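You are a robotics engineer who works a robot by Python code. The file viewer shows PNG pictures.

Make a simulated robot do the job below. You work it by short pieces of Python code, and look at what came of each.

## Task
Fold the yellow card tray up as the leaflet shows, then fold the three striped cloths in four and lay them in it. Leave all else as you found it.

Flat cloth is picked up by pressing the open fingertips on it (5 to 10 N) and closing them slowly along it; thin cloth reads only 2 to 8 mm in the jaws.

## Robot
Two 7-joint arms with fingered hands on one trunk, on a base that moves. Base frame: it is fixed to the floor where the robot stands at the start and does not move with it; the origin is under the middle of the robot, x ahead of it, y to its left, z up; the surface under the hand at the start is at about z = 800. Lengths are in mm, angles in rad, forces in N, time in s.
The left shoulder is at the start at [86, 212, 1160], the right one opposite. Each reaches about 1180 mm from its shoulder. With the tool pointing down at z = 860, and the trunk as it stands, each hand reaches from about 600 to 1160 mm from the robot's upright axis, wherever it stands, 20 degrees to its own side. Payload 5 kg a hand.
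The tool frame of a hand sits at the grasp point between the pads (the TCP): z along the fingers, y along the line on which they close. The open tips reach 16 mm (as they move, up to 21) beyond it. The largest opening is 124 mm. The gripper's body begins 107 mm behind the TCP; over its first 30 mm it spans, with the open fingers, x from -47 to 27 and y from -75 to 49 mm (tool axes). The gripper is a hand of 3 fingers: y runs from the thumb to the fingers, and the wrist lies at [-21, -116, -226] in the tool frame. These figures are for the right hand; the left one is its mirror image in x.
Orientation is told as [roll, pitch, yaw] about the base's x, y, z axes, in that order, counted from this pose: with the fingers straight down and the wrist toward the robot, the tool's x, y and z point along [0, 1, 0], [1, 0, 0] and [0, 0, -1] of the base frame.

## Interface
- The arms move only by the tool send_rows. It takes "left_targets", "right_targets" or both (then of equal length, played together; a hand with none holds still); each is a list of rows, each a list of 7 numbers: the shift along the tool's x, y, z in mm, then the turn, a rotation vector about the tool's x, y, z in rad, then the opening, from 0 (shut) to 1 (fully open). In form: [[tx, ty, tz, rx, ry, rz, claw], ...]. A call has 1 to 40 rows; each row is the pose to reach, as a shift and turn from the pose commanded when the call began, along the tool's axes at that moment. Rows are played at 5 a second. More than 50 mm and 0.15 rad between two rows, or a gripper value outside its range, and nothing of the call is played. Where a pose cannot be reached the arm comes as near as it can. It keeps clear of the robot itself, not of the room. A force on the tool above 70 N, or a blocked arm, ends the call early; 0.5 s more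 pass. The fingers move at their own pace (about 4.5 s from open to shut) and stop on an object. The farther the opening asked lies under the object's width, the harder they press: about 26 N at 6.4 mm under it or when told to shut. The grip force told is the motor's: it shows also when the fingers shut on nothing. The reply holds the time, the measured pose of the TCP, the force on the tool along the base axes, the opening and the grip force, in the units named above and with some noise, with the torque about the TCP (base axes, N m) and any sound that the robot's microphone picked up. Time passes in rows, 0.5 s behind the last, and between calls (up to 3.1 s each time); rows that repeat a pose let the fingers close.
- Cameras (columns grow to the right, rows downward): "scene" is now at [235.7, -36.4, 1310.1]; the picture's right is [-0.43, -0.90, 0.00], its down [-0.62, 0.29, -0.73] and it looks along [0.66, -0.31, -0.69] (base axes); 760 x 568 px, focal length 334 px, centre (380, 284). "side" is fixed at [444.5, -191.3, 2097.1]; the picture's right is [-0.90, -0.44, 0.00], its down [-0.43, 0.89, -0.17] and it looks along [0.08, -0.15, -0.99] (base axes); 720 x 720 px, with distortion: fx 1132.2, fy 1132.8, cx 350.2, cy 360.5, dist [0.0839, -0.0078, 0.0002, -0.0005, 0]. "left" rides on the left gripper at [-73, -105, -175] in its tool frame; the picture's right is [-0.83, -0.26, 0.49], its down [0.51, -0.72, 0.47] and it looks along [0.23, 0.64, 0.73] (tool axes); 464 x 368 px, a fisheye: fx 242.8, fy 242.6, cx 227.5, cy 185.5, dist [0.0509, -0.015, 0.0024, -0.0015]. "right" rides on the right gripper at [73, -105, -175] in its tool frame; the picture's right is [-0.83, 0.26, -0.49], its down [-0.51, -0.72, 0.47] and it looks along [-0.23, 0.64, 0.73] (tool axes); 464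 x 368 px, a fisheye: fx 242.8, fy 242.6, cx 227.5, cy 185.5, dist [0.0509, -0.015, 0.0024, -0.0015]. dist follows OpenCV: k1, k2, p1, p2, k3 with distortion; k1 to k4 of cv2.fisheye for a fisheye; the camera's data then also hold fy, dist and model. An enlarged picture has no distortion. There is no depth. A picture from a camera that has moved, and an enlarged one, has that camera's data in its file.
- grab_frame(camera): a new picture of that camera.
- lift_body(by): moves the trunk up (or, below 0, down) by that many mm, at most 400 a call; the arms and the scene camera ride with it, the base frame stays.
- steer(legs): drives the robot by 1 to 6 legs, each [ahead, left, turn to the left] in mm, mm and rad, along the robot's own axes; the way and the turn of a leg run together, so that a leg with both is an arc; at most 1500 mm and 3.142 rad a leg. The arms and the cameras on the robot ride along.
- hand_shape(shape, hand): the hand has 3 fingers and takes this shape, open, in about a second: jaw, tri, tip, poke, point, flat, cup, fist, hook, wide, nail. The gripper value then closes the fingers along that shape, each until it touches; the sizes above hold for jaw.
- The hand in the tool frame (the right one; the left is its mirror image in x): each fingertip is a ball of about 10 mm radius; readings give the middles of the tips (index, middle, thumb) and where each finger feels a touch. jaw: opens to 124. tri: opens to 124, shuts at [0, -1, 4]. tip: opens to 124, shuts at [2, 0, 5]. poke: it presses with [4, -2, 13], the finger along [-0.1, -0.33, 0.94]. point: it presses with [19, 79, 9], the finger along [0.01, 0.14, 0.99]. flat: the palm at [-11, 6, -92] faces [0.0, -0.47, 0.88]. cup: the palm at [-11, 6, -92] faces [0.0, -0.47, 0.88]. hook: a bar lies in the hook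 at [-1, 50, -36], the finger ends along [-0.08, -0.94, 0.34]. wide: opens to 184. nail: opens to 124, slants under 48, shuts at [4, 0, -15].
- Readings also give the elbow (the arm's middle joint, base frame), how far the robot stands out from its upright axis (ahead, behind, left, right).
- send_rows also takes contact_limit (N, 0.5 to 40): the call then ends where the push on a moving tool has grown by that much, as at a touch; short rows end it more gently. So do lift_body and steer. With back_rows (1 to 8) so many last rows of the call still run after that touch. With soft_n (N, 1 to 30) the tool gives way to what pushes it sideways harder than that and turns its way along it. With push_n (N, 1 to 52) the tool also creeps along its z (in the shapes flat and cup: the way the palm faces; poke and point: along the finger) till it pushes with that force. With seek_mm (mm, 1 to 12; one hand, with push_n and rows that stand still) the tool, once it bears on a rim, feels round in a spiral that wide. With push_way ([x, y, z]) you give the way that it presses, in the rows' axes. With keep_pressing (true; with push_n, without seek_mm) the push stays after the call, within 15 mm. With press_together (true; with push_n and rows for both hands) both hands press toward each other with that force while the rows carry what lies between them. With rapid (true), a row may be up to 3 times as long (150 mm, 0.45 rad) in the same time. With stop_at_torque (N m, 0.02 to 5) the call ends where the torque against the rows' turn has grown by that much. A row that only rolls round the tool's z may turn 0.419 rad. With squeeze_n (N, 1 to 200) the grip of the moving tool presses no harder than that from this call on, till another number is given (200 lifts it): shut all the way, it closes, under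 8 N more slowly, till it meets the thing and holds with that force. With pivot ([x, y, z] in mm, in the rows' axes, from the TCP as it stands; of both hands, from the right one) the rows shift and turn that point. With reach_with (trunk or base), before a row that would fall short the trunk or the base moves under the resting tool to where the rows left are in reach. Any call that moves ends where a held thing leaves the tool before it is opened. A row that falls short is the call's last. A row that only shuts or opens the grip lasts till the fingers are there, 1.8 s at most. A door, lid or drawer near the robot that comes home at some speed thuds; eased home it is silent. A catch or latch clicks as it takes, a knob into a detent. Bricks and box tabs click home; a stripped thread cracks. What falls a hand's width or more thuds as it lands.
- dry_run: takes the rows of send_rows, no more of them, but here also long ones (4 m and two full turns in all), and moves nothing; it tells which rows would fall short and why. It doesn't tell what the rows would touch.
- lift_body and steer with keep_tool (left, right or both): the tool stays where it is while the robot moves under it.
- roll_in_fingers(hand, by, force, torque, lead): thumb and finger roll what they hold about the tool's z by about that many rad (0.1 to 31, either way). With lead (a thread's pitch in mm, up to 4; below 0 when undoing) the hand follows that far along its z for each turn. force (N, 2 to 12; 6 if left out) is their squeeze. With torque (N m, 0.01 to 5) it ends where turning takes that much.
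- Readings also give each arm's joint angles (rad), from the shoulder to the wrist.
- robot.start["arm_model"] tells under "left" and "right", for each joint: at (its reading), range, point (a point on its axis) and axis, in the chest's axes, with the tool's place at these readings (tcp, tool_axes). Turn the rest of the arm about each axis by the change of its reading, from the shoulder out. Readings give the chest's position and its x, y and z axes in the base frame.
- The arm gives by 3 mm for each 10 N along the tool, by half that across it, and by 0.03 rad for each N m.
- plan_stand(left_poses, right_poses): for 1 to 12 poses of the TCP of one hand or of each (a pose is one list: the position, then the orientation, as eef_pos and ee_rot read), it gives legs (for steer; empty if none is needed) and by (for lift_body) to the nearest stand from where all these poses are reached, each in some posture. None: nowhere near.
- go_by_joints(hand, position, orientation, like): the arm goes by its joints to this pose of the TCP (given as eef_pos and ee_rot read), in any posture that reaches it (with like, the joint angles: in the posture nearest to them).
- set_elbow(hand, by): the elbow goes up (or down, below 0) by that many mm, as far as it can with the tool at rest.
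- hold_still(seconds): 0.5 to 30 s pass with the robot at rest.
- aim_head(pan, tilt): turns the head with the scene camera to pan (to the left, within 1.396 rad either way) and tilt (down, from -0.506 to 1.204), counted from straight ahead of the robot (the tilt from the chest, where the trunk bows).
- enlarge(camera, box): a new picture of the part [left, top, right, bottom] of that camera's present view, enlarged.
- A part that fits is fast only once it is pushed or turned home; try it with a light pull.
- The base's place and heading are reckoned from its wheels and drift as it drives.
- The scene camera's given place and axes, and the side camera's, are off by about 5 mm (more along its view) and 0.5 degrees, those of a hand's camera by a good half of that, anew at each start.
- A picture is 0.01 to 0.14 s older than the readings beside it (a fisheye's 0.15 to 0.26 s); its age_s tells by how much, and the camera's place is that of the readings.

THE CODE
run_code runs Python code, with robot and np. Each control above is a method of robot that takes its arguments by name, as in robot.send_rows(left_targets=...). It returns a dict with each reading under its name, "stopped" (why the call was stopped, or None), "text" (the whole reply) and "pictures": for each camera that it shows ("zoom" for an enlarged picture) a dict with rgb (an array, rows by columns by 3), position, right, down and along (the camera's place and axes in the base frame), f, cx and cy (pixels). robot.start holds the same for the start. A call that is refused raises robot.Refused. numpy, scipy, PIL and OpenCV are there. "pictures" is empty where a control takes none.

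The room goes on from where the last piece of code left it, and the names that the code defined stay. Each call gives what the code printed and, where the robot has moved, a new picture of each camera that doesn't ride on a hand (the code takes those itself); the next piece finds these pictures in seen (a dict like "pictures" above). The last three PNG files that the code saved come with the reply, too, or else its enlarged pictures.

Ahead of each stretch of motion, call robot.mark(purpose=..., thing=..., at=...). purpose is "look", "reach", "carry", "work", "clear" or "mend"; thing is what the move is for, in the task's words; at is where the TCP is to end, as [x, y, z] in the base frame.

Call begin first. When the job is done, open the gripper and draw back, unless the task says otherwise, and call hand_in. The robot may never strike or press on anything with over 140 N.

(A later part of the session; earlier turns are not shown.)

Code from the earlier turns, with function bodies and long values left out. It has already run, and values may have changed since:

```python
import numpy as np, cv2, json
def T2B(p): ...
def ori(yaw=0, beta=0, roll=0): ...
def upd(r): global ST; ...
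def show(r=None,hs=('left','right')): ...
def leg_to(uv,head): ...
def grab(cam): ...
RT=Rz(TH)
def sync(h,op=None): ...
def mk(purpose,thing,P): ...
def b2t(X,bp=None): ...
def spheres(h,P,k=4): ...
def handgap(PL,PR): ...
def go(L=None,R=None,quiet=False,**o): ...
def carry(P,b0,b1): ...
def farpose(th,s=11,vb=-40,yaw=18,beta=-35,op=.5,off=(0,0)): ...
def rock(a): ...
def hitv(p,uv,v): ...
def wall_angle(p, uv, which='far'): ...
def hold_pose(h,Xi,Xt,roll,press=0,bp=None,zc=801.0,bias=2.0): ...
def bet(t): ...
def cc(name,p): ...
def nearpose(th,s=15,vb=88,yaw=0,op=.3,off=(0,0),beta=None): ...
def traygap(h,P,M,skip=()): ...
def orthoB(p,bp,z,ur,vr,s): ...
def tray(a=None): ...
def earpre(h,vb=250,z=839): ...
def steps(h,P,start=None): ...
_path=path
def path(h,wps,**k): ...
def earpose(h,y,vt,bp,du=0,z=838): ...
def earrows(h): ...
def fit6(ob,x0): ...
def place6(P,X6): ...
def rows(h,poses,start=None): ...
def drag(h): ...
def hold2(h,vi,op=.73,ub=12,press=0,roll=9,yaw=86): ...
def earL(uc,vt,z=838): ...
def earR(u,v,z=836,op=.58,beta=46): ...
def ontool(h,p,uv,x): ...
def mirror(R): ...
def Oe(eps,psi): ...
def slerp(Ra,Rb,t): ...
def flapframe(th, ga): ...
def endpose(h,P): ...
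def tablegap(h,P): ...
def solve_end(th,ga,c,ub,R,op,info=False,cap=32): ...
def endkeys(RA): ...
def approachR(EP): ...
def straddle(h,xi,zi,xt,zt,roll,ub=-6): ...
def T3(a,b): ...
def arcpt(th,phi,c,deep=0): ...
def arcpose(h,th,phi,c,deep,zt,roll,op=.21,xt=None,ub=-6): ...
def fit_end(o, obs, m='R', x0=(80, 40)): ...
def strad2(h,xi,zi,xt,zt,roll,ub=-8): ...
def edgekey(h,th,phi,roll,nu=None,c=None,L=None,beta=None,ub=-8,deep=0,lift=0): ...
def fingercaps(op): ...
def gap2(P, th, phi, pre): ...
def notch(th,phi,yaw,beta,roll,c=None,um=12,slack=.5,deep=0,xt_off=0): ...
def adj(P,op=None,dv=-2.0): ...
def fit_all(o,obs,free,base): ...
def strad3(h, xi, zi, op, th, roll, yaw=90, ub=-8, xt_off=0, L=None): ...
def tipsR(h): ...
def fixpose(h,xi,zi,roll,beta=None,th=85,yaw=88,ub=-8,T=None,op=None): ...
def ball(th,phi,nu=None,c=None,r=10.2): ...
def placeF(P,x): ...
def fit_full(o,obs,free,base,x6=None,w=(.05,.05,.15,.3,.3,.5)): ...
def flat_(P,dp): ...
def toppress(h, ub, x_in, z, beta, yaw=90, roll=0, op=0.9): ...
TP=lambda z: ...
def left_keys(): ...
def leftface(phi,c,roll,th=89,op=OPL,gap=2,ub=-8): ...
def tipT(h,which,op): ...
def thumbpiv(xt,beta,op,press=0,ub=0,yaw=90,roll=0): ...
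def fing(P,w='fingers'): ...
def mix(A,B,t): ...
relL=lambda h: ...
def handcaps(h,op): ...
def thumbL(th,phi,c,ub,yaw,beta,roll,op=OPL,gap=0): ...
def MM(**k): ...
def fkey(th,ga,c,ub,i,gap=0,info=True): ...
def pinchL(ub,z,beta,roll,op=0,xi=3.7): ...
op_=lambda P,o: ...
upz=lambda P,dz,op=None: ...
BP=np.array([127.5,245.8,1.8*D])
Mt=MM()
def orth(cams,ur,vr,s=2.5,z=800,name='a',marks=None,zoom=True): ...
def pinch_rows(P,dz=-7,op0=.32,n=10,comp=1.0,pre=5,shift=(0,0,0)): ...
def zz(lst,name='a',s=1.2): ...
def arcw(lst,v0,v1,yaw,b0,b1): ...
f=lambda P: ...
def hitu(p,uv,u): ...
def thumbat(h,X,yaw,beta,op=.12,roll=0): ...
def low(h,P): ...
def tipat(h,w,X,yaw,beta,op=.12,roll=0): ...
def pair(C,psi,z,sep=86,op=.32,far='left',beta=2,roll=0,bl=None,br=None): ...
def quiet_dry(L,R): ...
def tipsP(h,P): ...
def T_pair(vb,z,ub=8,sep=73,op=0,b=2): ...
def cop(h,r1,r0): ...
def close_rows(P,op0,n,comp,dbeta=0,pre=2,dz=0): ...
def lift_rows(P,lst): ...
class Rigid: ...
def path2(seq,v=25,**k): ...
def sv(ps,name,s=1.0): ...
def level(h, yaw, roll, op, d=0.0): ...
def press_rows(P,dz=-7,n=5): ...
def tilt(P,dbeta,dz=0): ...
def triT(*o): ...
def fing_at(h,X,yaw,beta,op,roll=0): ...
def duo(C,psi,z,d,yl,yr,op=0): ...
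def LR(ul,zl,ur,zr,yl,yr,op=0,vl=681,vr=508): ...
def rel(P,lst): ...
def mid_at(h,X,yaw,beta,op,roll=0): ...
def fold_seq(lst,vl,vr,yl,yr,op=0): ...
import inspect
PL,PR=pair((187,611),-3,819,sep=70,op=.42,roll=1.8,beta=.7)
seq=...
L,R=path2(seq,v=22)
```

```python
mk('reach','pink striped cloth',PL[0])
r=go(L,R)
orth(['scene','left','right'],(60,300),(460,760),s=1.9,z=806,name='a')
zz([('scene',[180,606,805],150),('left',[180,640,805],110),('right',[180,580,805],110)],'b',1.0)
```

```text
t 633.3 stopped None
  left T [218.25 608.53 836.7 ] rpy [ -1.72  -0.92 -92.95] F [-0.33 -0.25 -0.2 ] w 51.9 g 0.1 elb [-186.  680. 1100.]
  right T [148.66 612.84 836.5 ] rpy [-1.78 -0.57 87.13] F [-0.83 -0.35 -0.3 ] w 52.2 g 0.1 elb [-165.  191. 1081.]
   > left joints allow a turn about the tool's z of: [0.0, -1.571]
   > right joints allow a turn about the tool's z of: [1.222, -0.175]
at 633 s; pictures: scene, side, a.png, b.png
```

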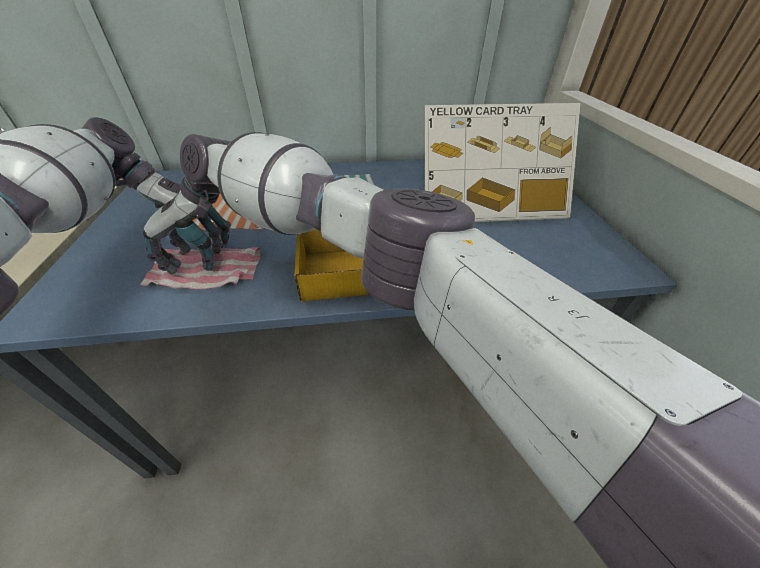

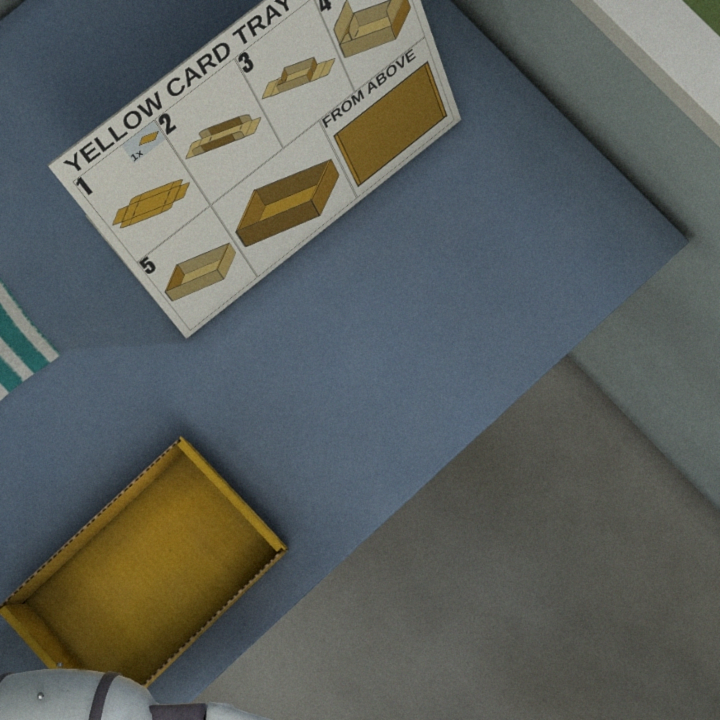

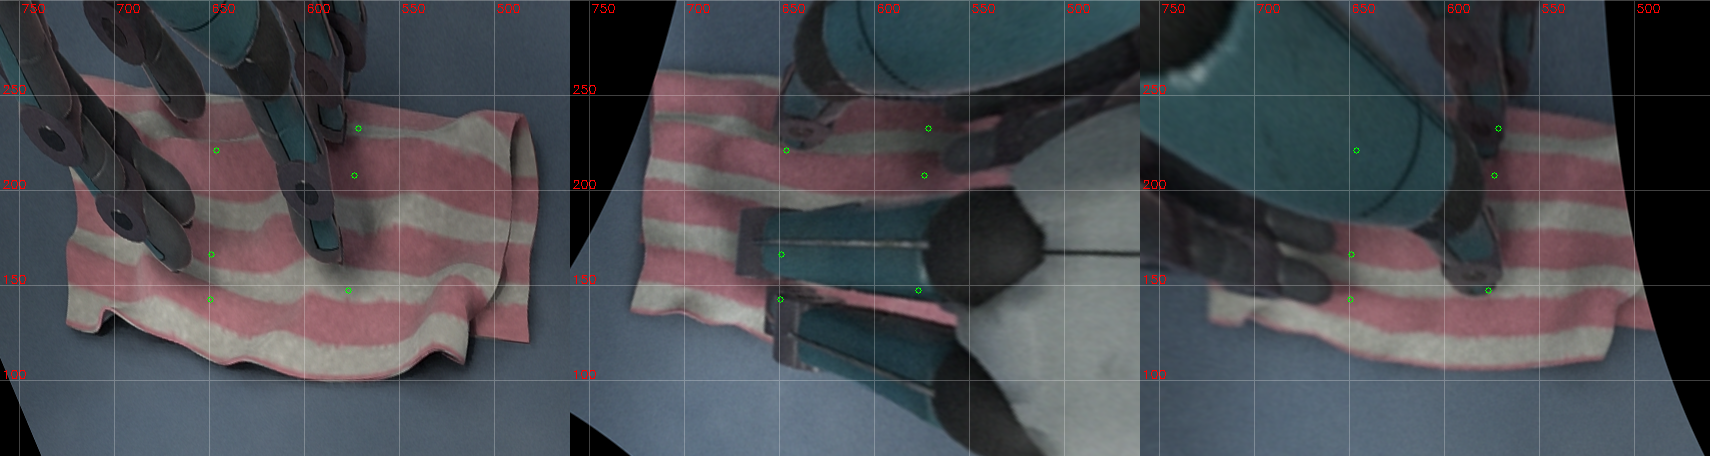

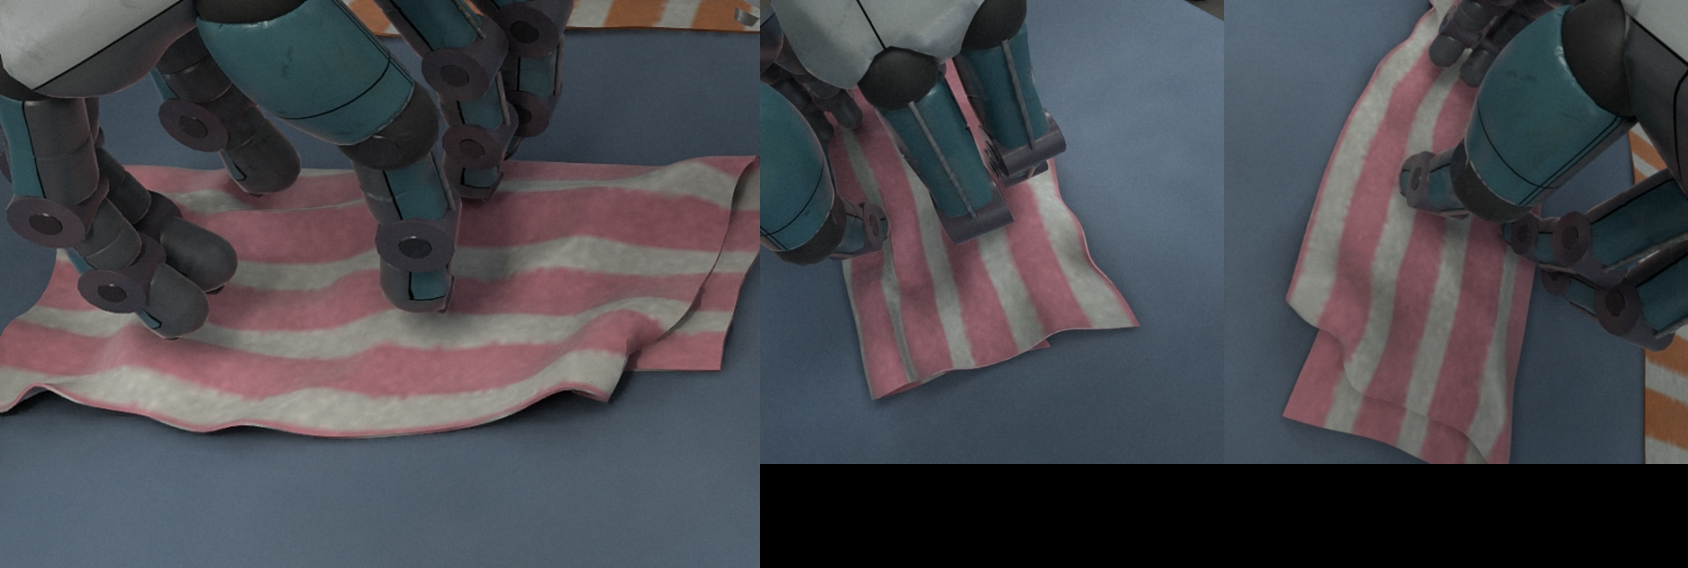

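```python
zz([('left',[190,728,803],80),('right',[170,490,803],80),('scene',[190,720,803],70)],'a',1.2)
orth(['left'],(100,290),(650,760),s=4,z=801,name='b')
orth(['right'],(80,270),(450,560),s=4,z=801,name='c')
```

```text
at 633 s; pictures: b.png, c.png
```

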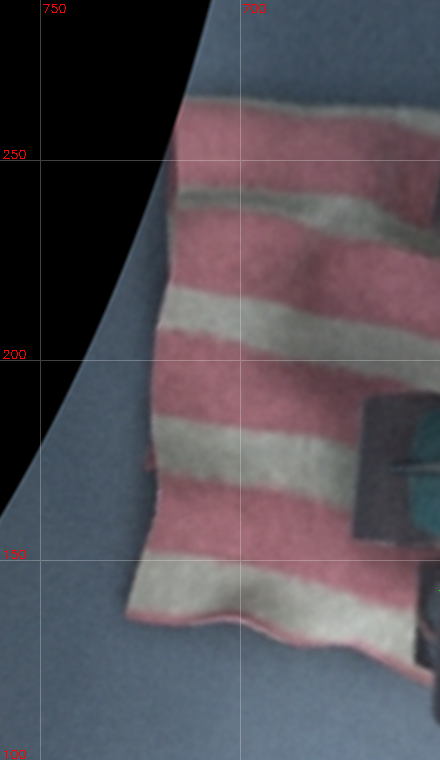

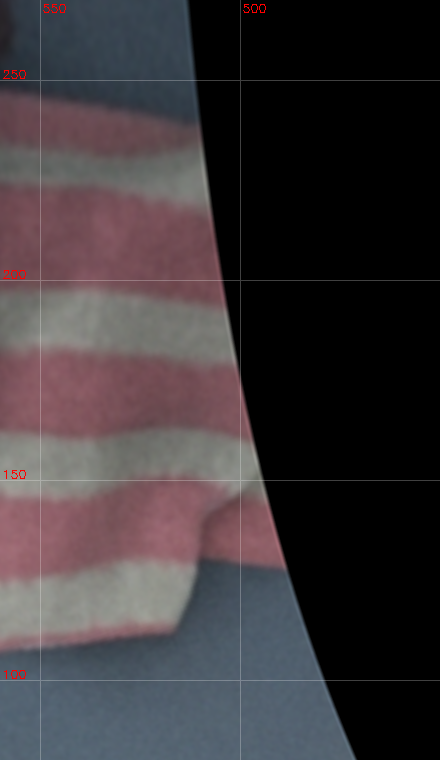

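```python
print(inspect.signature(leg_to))
def sh(P,d): return (P[0]-np.array([d[0],d[1],0.]),P[1],P[2])
def side2(u,vl,vr,z,op=.335,yl=-6,yr=6): return (np.array([u,vl,z],float),ori(yl,.7,0),op),(np.array([u,vr,z],float),ori(yr,.7,0),op)
def test_stand(S,seq):
    d=np.array(S)-np.array([-712,280])
    L=[sh(s[0],d) for s in seq]; R=[sh(s[1],d) for s in seq]
    return quiet_dry(L,R)
seqO=[side2(462,707,501,900),side2(462,707,501,814),side2(462,707,501,957),side2(320,707,501,822),side2(320,707,501,890),
      pair((385,604),0,860,sep=70,op=.42,roll=1.8,beta=.7),pair((385,604),0,814,sep=70,op=.42,roll=1.8,beta=.7),pair((385,604),0,1010,sep=70,op=0,roll=1.8,beta=.7),
      T_pair(85,1010),T_pair(85,935),T_pair(-40,825),T_pair(-40,920)]
seqG=[side2(519,389,183,920),side2(519,389,183,814),side2(519,389,183,957),side2(340,389,183,822),side2(340,389,183,900),
      pair((400,286),0,860,sep=70,op=.42,roll=1.8,beta=.7),pair((400,286),0,814,sep=70,op=.42,roll=1.8,beta=.7),pair((400,286),0,1010,sep=70,op=0,roll=1.8,beta=.7),
      T_pair(85,1010),T_pair(85,935),T_pair(-40,825)]
for S in [(-560,450),(-520,450),(-480,450),(-520,400)]:
    print(S,'O:',test_stand(S,seqO)); print(S,'G:',test_stand(S,seqG))
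```

```text
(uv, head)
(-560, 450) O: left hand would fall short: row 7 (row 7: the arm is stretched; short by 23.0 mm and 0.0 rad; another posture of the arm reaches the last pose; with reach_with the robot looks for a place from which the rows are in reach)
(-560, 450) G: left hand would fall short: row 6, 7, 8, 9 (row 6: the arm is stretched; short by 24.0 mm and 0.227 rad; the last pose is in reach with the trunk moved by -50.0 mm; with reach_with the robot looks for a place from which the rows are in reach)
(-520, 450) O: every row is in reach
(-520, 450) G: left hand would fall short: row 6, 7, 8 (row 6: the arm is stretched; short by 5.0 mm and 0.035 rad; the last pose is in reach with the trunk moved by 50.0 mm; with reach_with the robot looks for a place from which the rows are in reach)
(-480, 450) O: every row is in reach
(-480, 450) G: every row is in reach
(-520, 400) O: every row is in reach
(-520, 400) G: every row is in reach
at 633 s; pictures: scene, side
```

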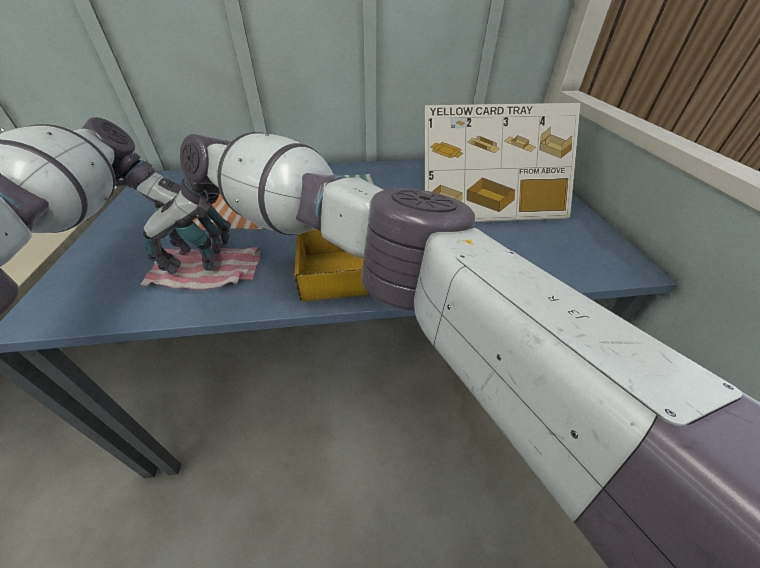

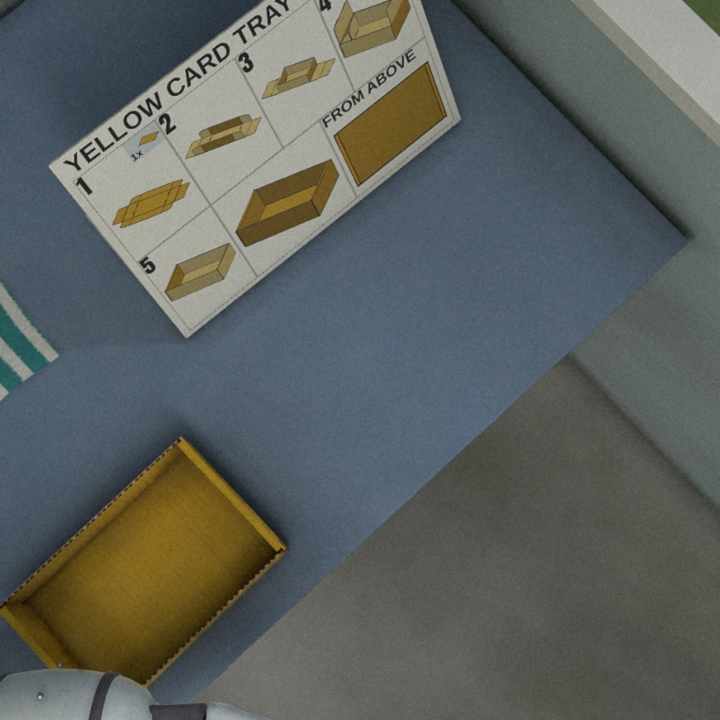

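```python
S=(-490,420)
print(test_stand(S,seqO),test_stand(S,seqG))
print(RT, T2B([0,0,0]))
seq=[((np.array([224,612,868.]),ori(-88,.7,-1.8),.41),(np.array([148,590,868.]),ori(83,.7,-1.8),.41)),
     ((np.array([228,615,900.]),ori(-62,.7,-1),.38),(np.array([155,510,905.]),ori(58,.7,-1),.38)),
     ((np.array([225,595,925.]),ori(-32,.7,0),.35),(np.array([190,420,925.]),ori(30,.7,0),.35)),
     side2(215,577,351,935,yl=-8,yr=8)]
L,R=path2(seq,v=28)
print(len(L),[handgap(a,b)[0] for a,b in zip(L,R)], [traygap('right',b,Mt)[0] for b in R])
print(quiet_dry(L,R)); print(leg_to(S,0))
```

```text
every row is in reach every row is in reach
[[ 0.92  0.39  0.  ]
 [-0.39  0.92  0.  ]
 [ 0.    0.    1.  ]] [ 409.35 -270.28    0.  ]
16 [np.float64(17.6), np.float64(18.7), np.float64(17.3), np.float64(22.7), np.float64(22.5), np.float64(19.1), np.float64(24.7), np.float64(36.9), np.float64(53.2), np.float64(70.4), np.float64(85.8), np.float64(104.8), np.float64(91.0), np.float64(74.7), np.float64(62.8), np.float64(57.1)] [162.1, 153.3, 141.3, 127.1, 114.1, 102.1, 90.7, 77.3, 65.1, 54.5, 46.4, 41.9, 41.6, 44.2, 47.8, 50.4]
every row is in reach
[219.9081293091751, 135.50951438512413, -0.0017100307731338082]
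at 633 s; pictures: scene, side
```

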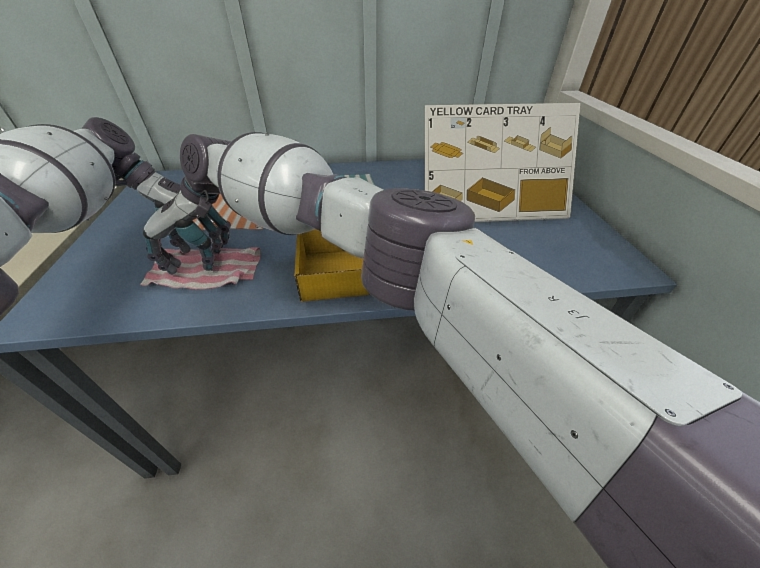

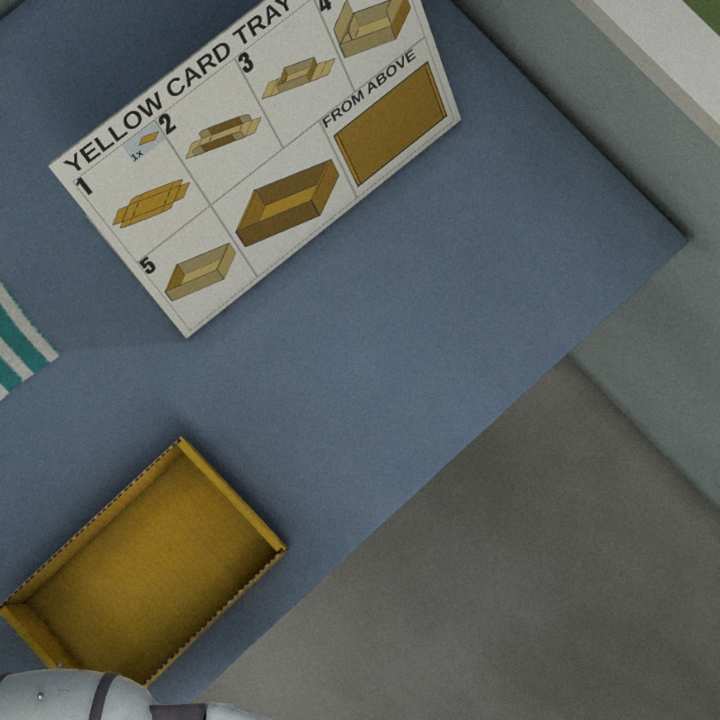

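```python
mk('reach','orange striped cloth',np.array([437,717,935.]))
r=go(L,R)
print([l for l in r['text'].split('\n') if 'stand' in l or 'robot' in l][:5])
PRE={c:grab(c) for c in ('scene','left','right','side')}
orth(['scene','left','right'],(0,700),(100,800),s=0.85,z=800,name='a')
sv([PRE['left'],PRE['right']],'b',1.6)
```

```text
t 637.0 stopped None
  left T [215.03 576.6  935.2 ] rpy [ 0.17 -0.92 -7.87] F [-0.34  0.29 -0.1 ] w 41.8 g 0.0 elb [-285.  829. 1203.]
  right T [214.96 351.48 935.2 ] rpy [ 0.   -0.57  8.12] F [-0.54 -0.01 -0.6 ] w 41.8 g 0.1 elb [-159.  -43. 1201.]
   > left joints allow a turn about the tool's z of: [1.745, -2.618]
   > right joints allow a turn about the tool's z of: [1.745, -1.745]
['robot x, y, heading: [-131.6, 270.0, -0.402]', 'stands out: [1010.0, 280.0, 630.0, 410.0]']
[(589, 742, 3), (589, 742, 3)]
at 637 s; pictures: scene, side, a.png, b.png
```

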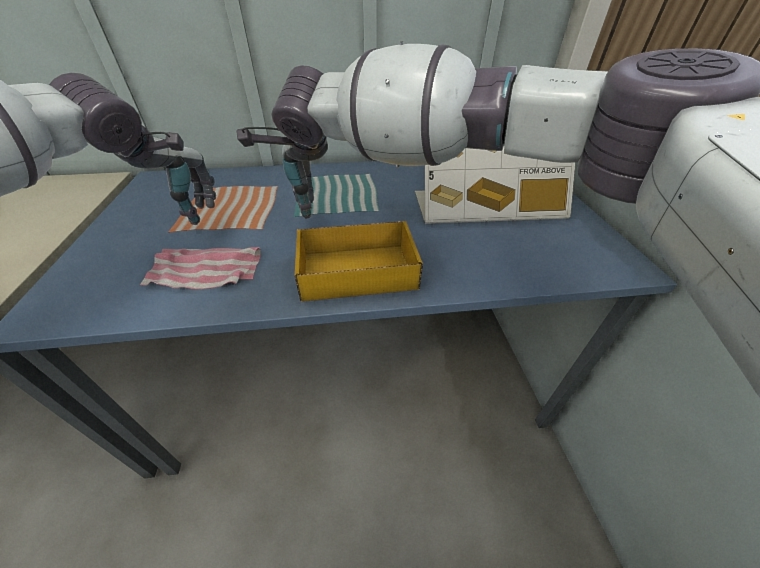

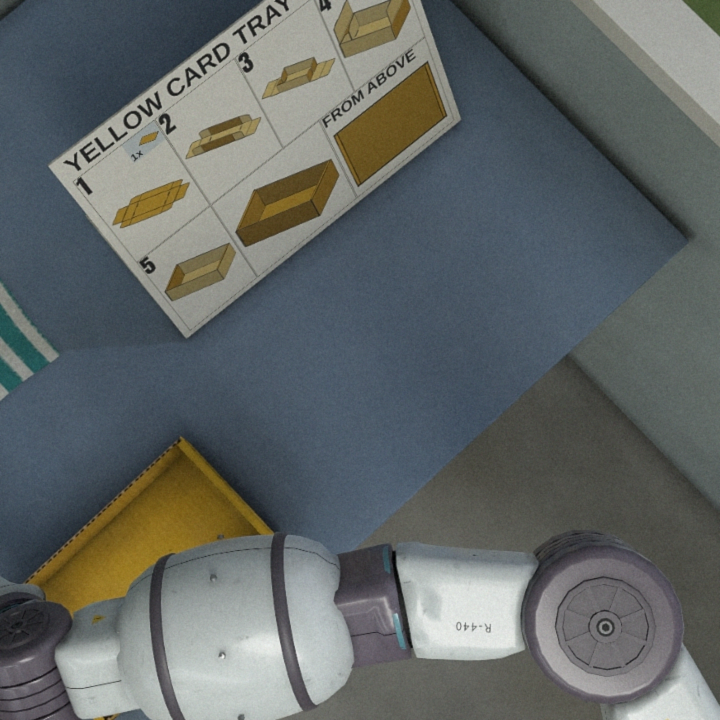

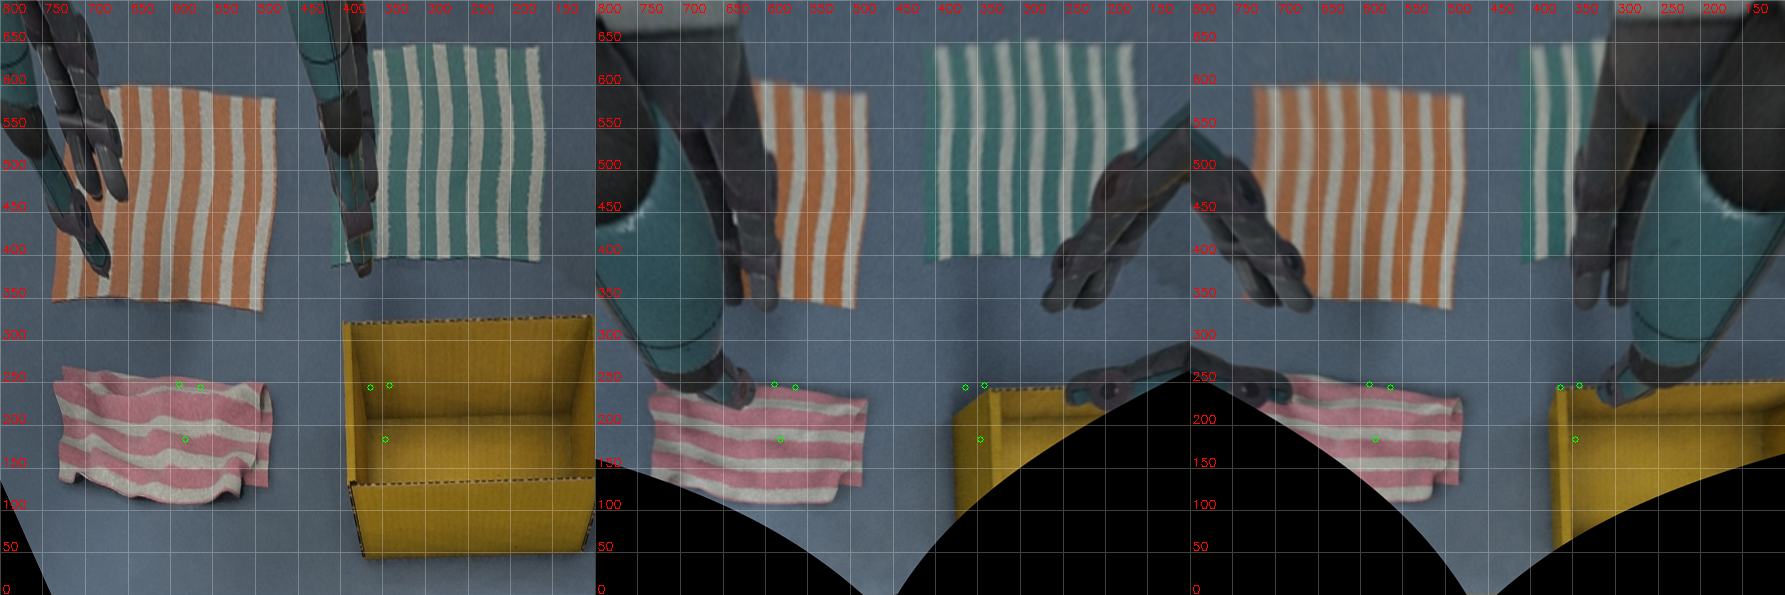

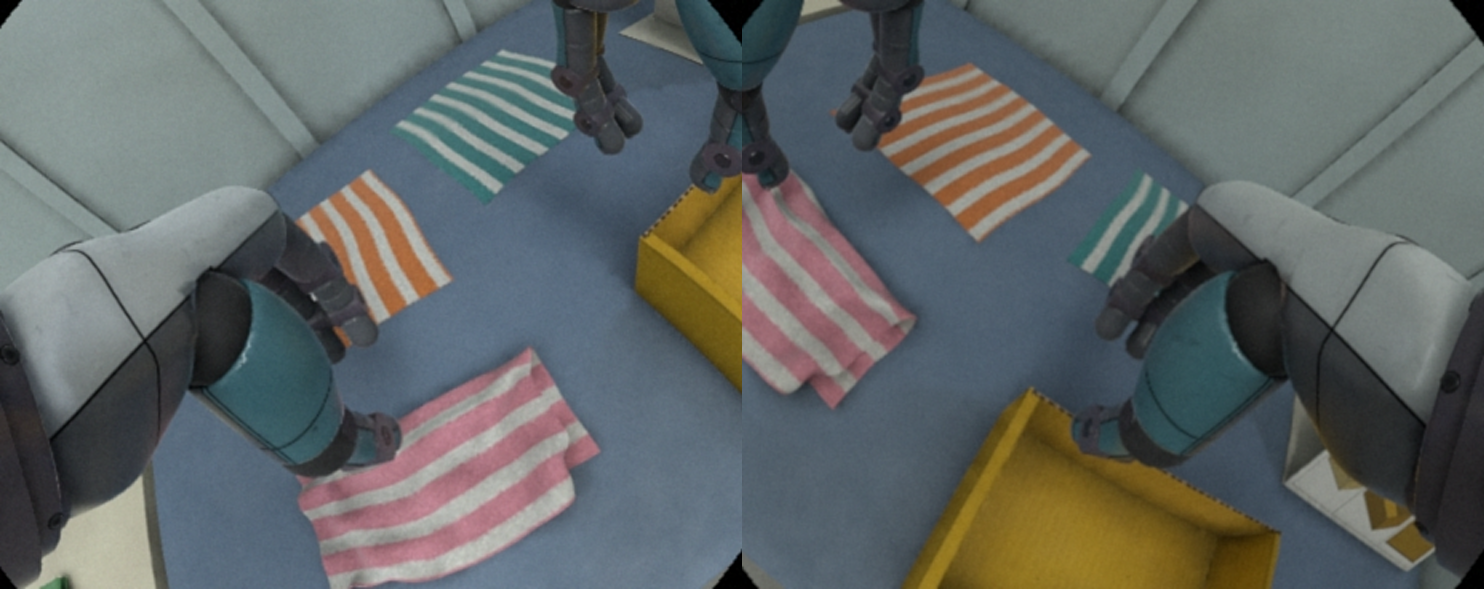

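```python
mk('reach','orange striped cloth',np.array([437,717,935.]))
r=upd(robot.steer(legs=[leg_to(S,0)])); print(r['stopped']); 
sync('left'); sync('right'); show()
print([l for l in r['text'].split('\n') if 'stand' in l or 'robot' in l][:5])
POST={c:grab(c) for c in ('scene','left','right','side')}
orth(['scene','left','right'],(0,700),(100,800),s=0.85,z=800,name='a')
sv([POST['left'],POST['right']],'b',1.6)
```

```text
None
t 639.0 stopped None
  left T [433.29 707.68 937.7 ] rpy [ 0.   -0.8  -8.15] F [-0.57 -0.46  0.2 ] w 41.8 g 0.0 elb [ -64.  963. 1203.]
  right T [432.45 482.55 937.5 ] rpy [-0.   -0.69  8.  ] F [-0.92 -0.39 -0.2 ] w 41.8 g 0.0 elb [  59.   91. 1202.]
['robot x, y, heading: [119.9, 307.6, -0.408]', 'stands out: [1000.0, 290.0, 630.0, 410.0]']
[(589, 742, 3), (589, 742, 3)]
at 639 s; pictures: scene, side, a.png, b.png
```

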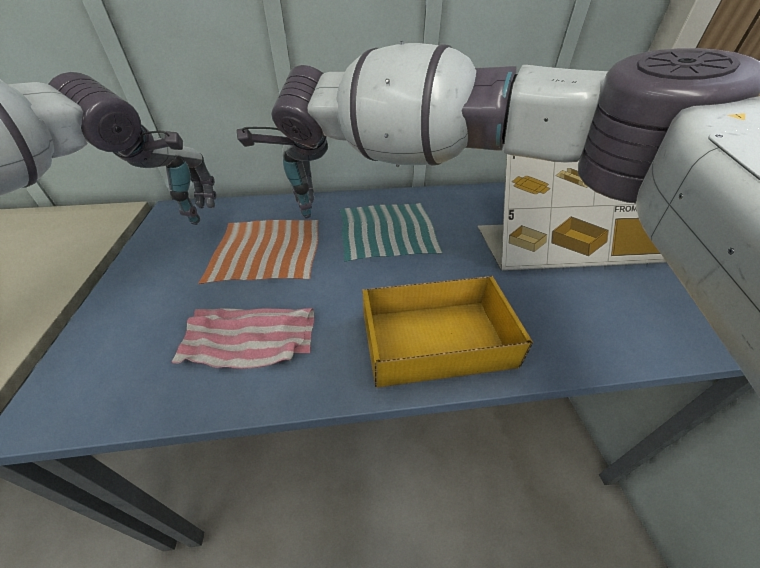

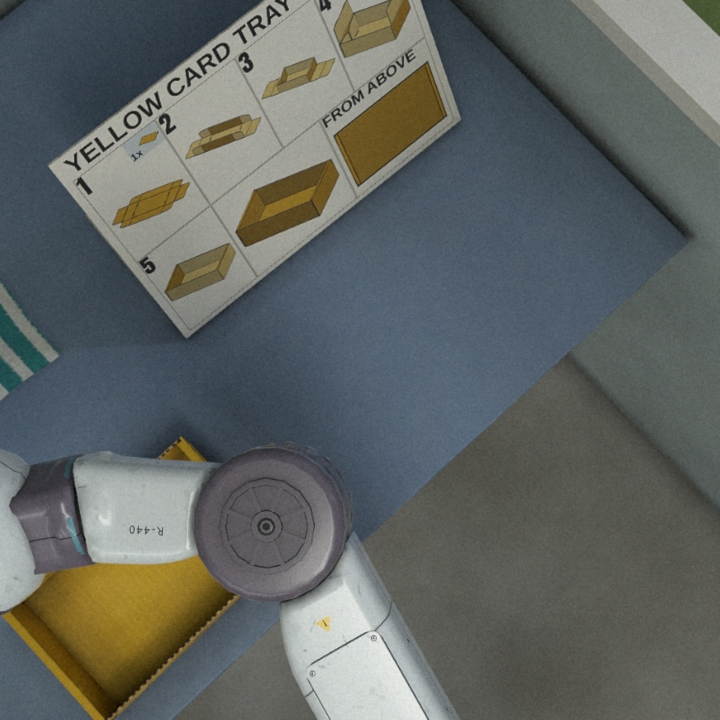

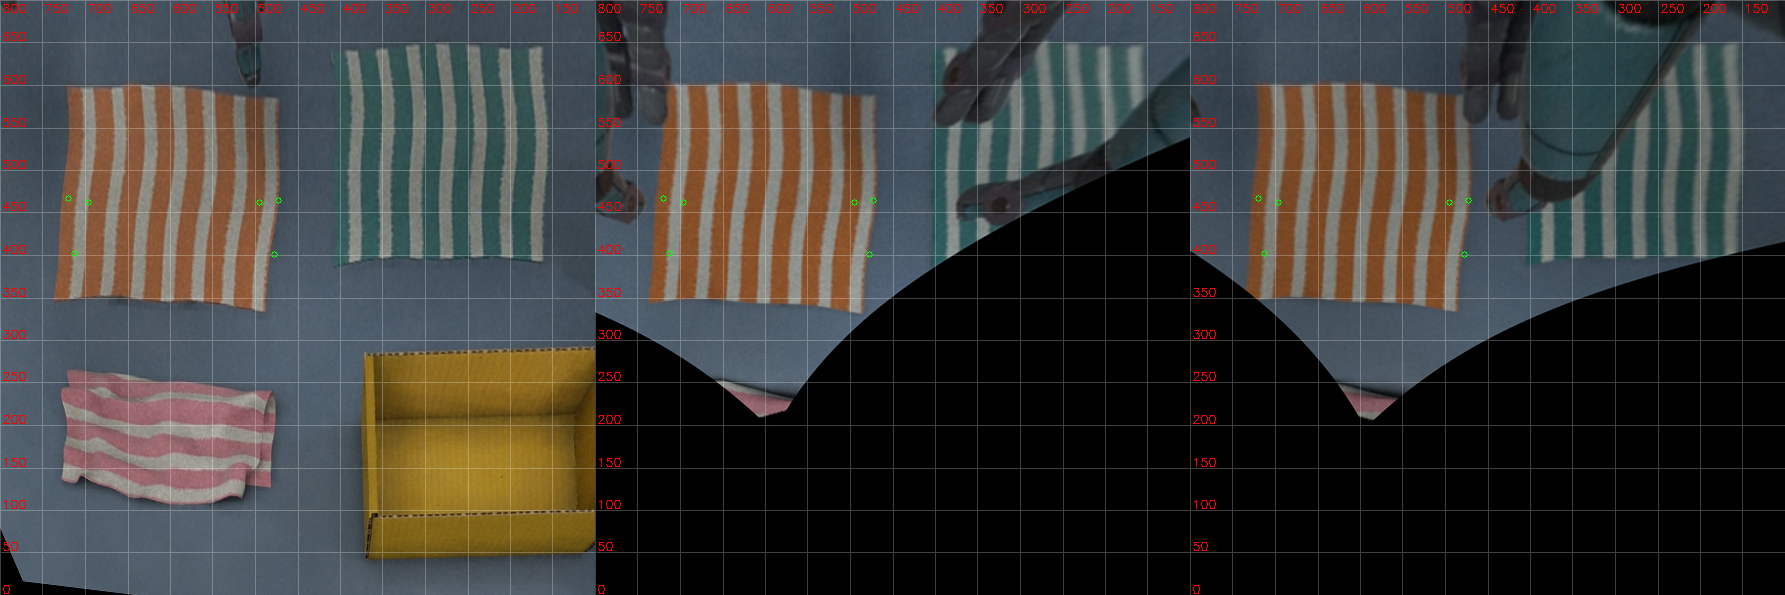

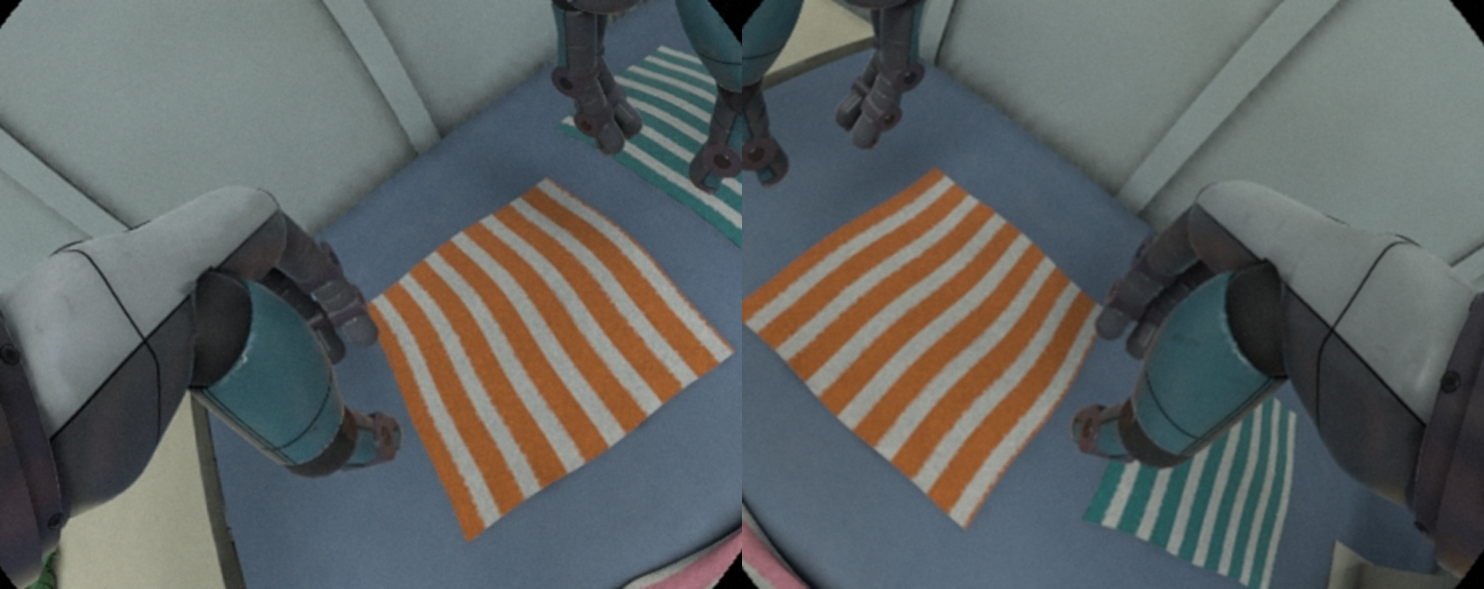

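```python
orth(['scene','left','right'],(320,620),(455,755),s=2.0,z=800,name='a')
orth(['scene'],(20,230),(100,400),s=3,z=871.5,name='b')
print({k:np.round(v,0).tolist() for k,v in Mt.items()})
```

```text
{'floor': [[204.0, 376.0, 800.0], [43.0, 371.0, 800.0], [51.0, 115.0, 800.0], [212.0, 120.0, 800.0]], 'far': [[205.0, 374.0, 800.0], [205.0, 374.0, 873.0], [213.0, 123.0, 873.0], [212.0, 123.0, 800.0]], 'farL': [[205.0, 374.0, 803.0], [133.0, 372.0, 803.0], [128.0, 371.0, 807.0], [129.0, 371.0, 855.0], [151.0, 372.0, 868.0], [205.0, 374.0, 871.0]], 'farR': [[212.0, 123.0, 803.0], [140.0, 121.0, 803.0], [136.0, 121.0, 807.0], [137.0, 121.0, 855.0], [159.0, 121.0, 868.0], [213.0, 123.0, 871.0]], 'near': [[43.0, 369.0, 800.0], [42.0, 369.0, 873.0], [50.0, 118.0, 873.0], [50.0, 118.0, 800.0]], 'nearL': [[43.0, 369.0, 803.0], [115.0, 371.0, 803.0], [119.0, 371.0, 807.0], [118.0, 371.0, 855.0], [96.0, 370.0, 868.0], [42.0, 369.0, 871.0]], 'nearR': [[50.0, 118.0, 803.0], [122.0, 120.0, 803.0], [127.0, 120.0, 807.0], [126.0, 120.0, 855.0], [104.0, 119.0, 868.0], [50.0, 118.0, 871.0]], 'L': [[205.0, 376.0, 800.0], [206.0, 376.0, 873.0], [41.0, 371.0, 873.0], [42.0, 371.0, 800.0]], 'Ltop': [[202.0, 376.0, 873.0], [203.0, 369.0, 873.0], [45.0, 364.0, 873.0], [45.0, 371.0, 873.0]], 'Lin': [[203.0, 369.0, 873.0], [199.0, 369.0, 802.0], [48.0, 364.0, 802.0], [45.0, 364.0, 873.0]], 'Lslot1': [[150.0, 366.0, 800.0], [184.0, 367.0, 800.0], [184.0, 372.0, 800.0], [150.0, 371.0, 800.0]], 'Lslot-1': [[98.0, 364.0, 800.0], [64.0, 363.0, 800.0], [64.0, 368.0, 800.0], [98.0, 369.0, 800.0]], 'R': [[213.0, 120.0, 800.0], [214.0, 120.0, 873.0], [49.0, 115.0, 873.0], [50.0, 115.0, 800.0]], 'Rtop': [[210.0, 120.0, 873.0], [210.0, 128.0, 873.0], [52.0, 123.0, 873.0], [53.0, 115.0, 873.0]], 'Rin':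 [[210.0, 128.0, 873.0], [207.0, 128.0, 802.0], [56.0, 123.0, 802.0], [52.0, 123.0, 873.0]], 'Rslot1': [[157.0, 127.0, 800.0], [191.0, 128.0, 800.0], [191.0, 124.0, 800.0], [157.0, 123.0, 800.0]], 'Rslot-1': [[105.0, 126.0, 800.0], [71.0, 125.0, 800.0], [71.0, 120.0, 800.0], [105.0, 121.0, 800.0]]}
at 639 s; pictures: a.png, b.png
```

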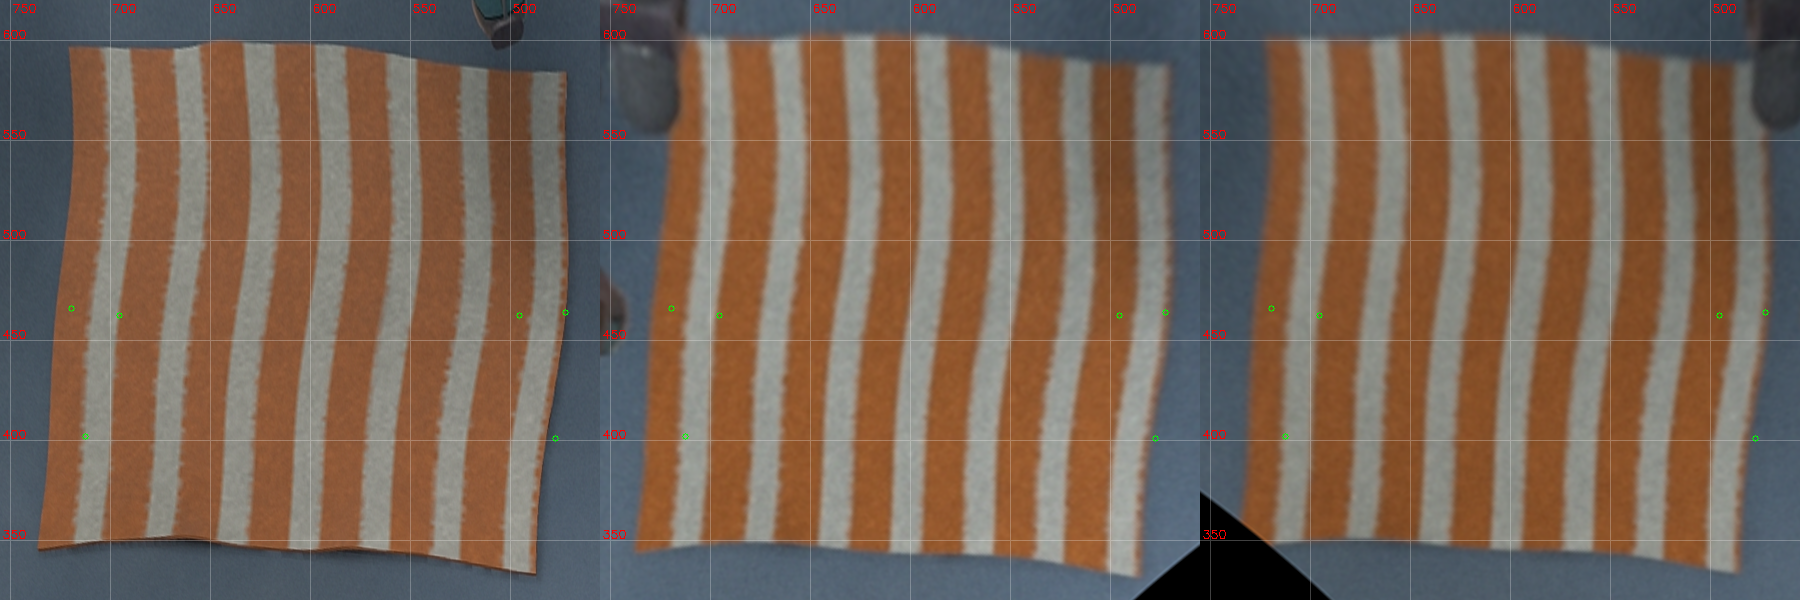

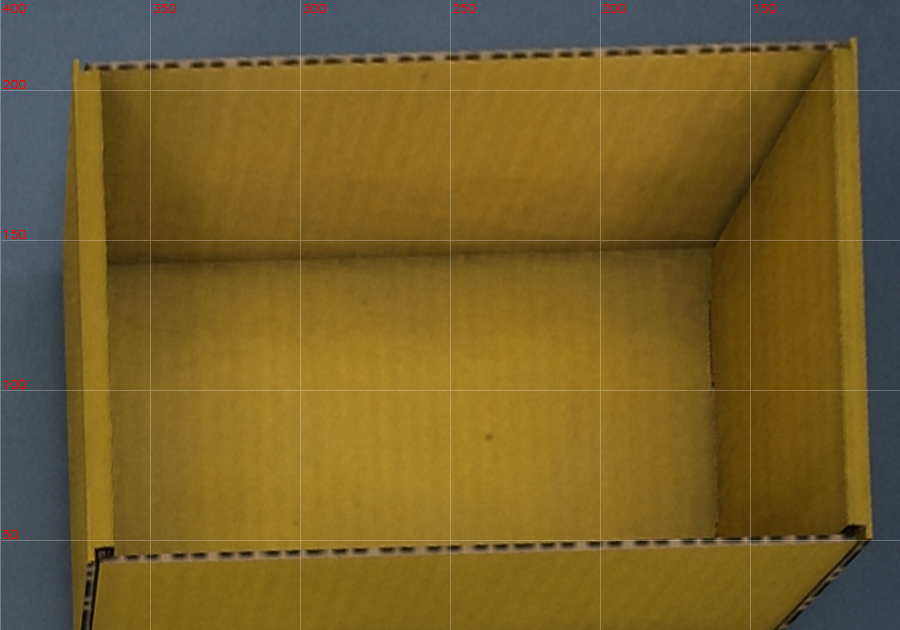

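```python
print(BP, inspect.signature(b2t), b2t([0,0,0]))
BP=np.array([129.,243.,1.8]) if isinstance(BP,np.ndarray) else (129.,243.,1.8)
Mt={k:np.array(v)+[1.5,-2.8,0] for k,v in Mt.items()}
print(b2t([0,0,0]))
def mid2(h,X,yaw,op,roll=0,beta=.7):
    # TCP line through X; closing centre at X
    P=mid_at(h,X,yaw,beta,op,roll); return P
PL=mid2('left',[472.5,704,819.5],-6.5,.335); PR=mid2('right',[461,494,819.5],-0.5,.335)
print(PL[0],tipsP('left',PL)); print(PR[0],tipsP('right',PR)); print(handgap(PL,PR))
L,R=path2([(upz(PL,35),upz(PR,35)),(PL,PR)],v=24)
print(len(L),[handgap(a,b)[0] for a,b in zip(L,R)]); print(quiet_dry(L,R))
for uc in (400,415):
    print(uc,quiet_dry(*zip(*[pair((uc,598),0,860,sep=70,op=.42,roll=1.8,beta=.7),pair((uc,598),0,814,sep=70,op=.42,roll=1.8,beta=.7),pair((uc-30,580),0,960,sep=70,op=0,roll=1.8,beta=.7)])))
```

```text
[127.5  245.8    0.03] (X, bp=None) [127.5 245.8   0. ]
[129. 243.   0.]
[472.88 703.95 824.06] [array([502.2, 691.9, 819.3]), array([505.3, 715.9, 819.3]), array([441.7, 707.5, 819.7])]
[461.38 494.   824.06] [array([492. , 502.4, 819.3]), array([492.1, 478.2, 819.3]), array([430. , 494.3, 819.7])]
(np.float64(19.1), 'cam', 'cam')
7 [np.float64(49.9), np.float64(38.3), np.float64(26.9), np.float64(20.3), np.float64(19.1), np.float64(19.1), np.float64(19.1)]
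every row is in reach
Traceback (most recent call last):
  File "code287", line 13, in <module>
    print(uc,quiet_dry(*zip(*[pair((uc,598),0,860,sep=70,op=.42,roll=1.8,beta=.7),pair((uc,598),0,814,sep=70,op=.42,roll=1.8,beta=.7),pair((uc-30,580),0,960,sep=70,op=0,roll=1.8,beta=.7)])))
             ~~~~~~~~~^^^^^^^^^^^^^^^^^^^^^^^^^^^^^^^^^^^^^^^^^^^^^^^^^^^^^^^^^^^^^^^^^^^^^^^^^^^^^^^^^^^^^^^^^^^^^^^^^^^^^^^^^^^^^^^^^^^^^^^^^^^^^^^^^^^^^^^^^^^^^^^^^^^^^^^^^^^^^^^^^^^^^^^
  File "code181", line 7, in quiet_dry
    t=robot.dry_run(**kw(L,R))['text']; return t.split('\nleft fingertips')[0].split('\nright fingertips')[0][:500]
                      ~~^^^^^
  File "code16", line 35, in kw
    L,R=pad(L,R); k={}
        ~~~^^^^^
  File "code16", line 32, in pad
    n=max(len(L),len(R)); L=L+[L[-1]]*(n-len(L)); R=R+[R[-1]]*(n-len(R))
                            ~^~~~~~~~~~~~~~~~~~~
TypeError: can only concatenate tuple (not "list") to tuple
at 639 s; pictures: scene, side
```

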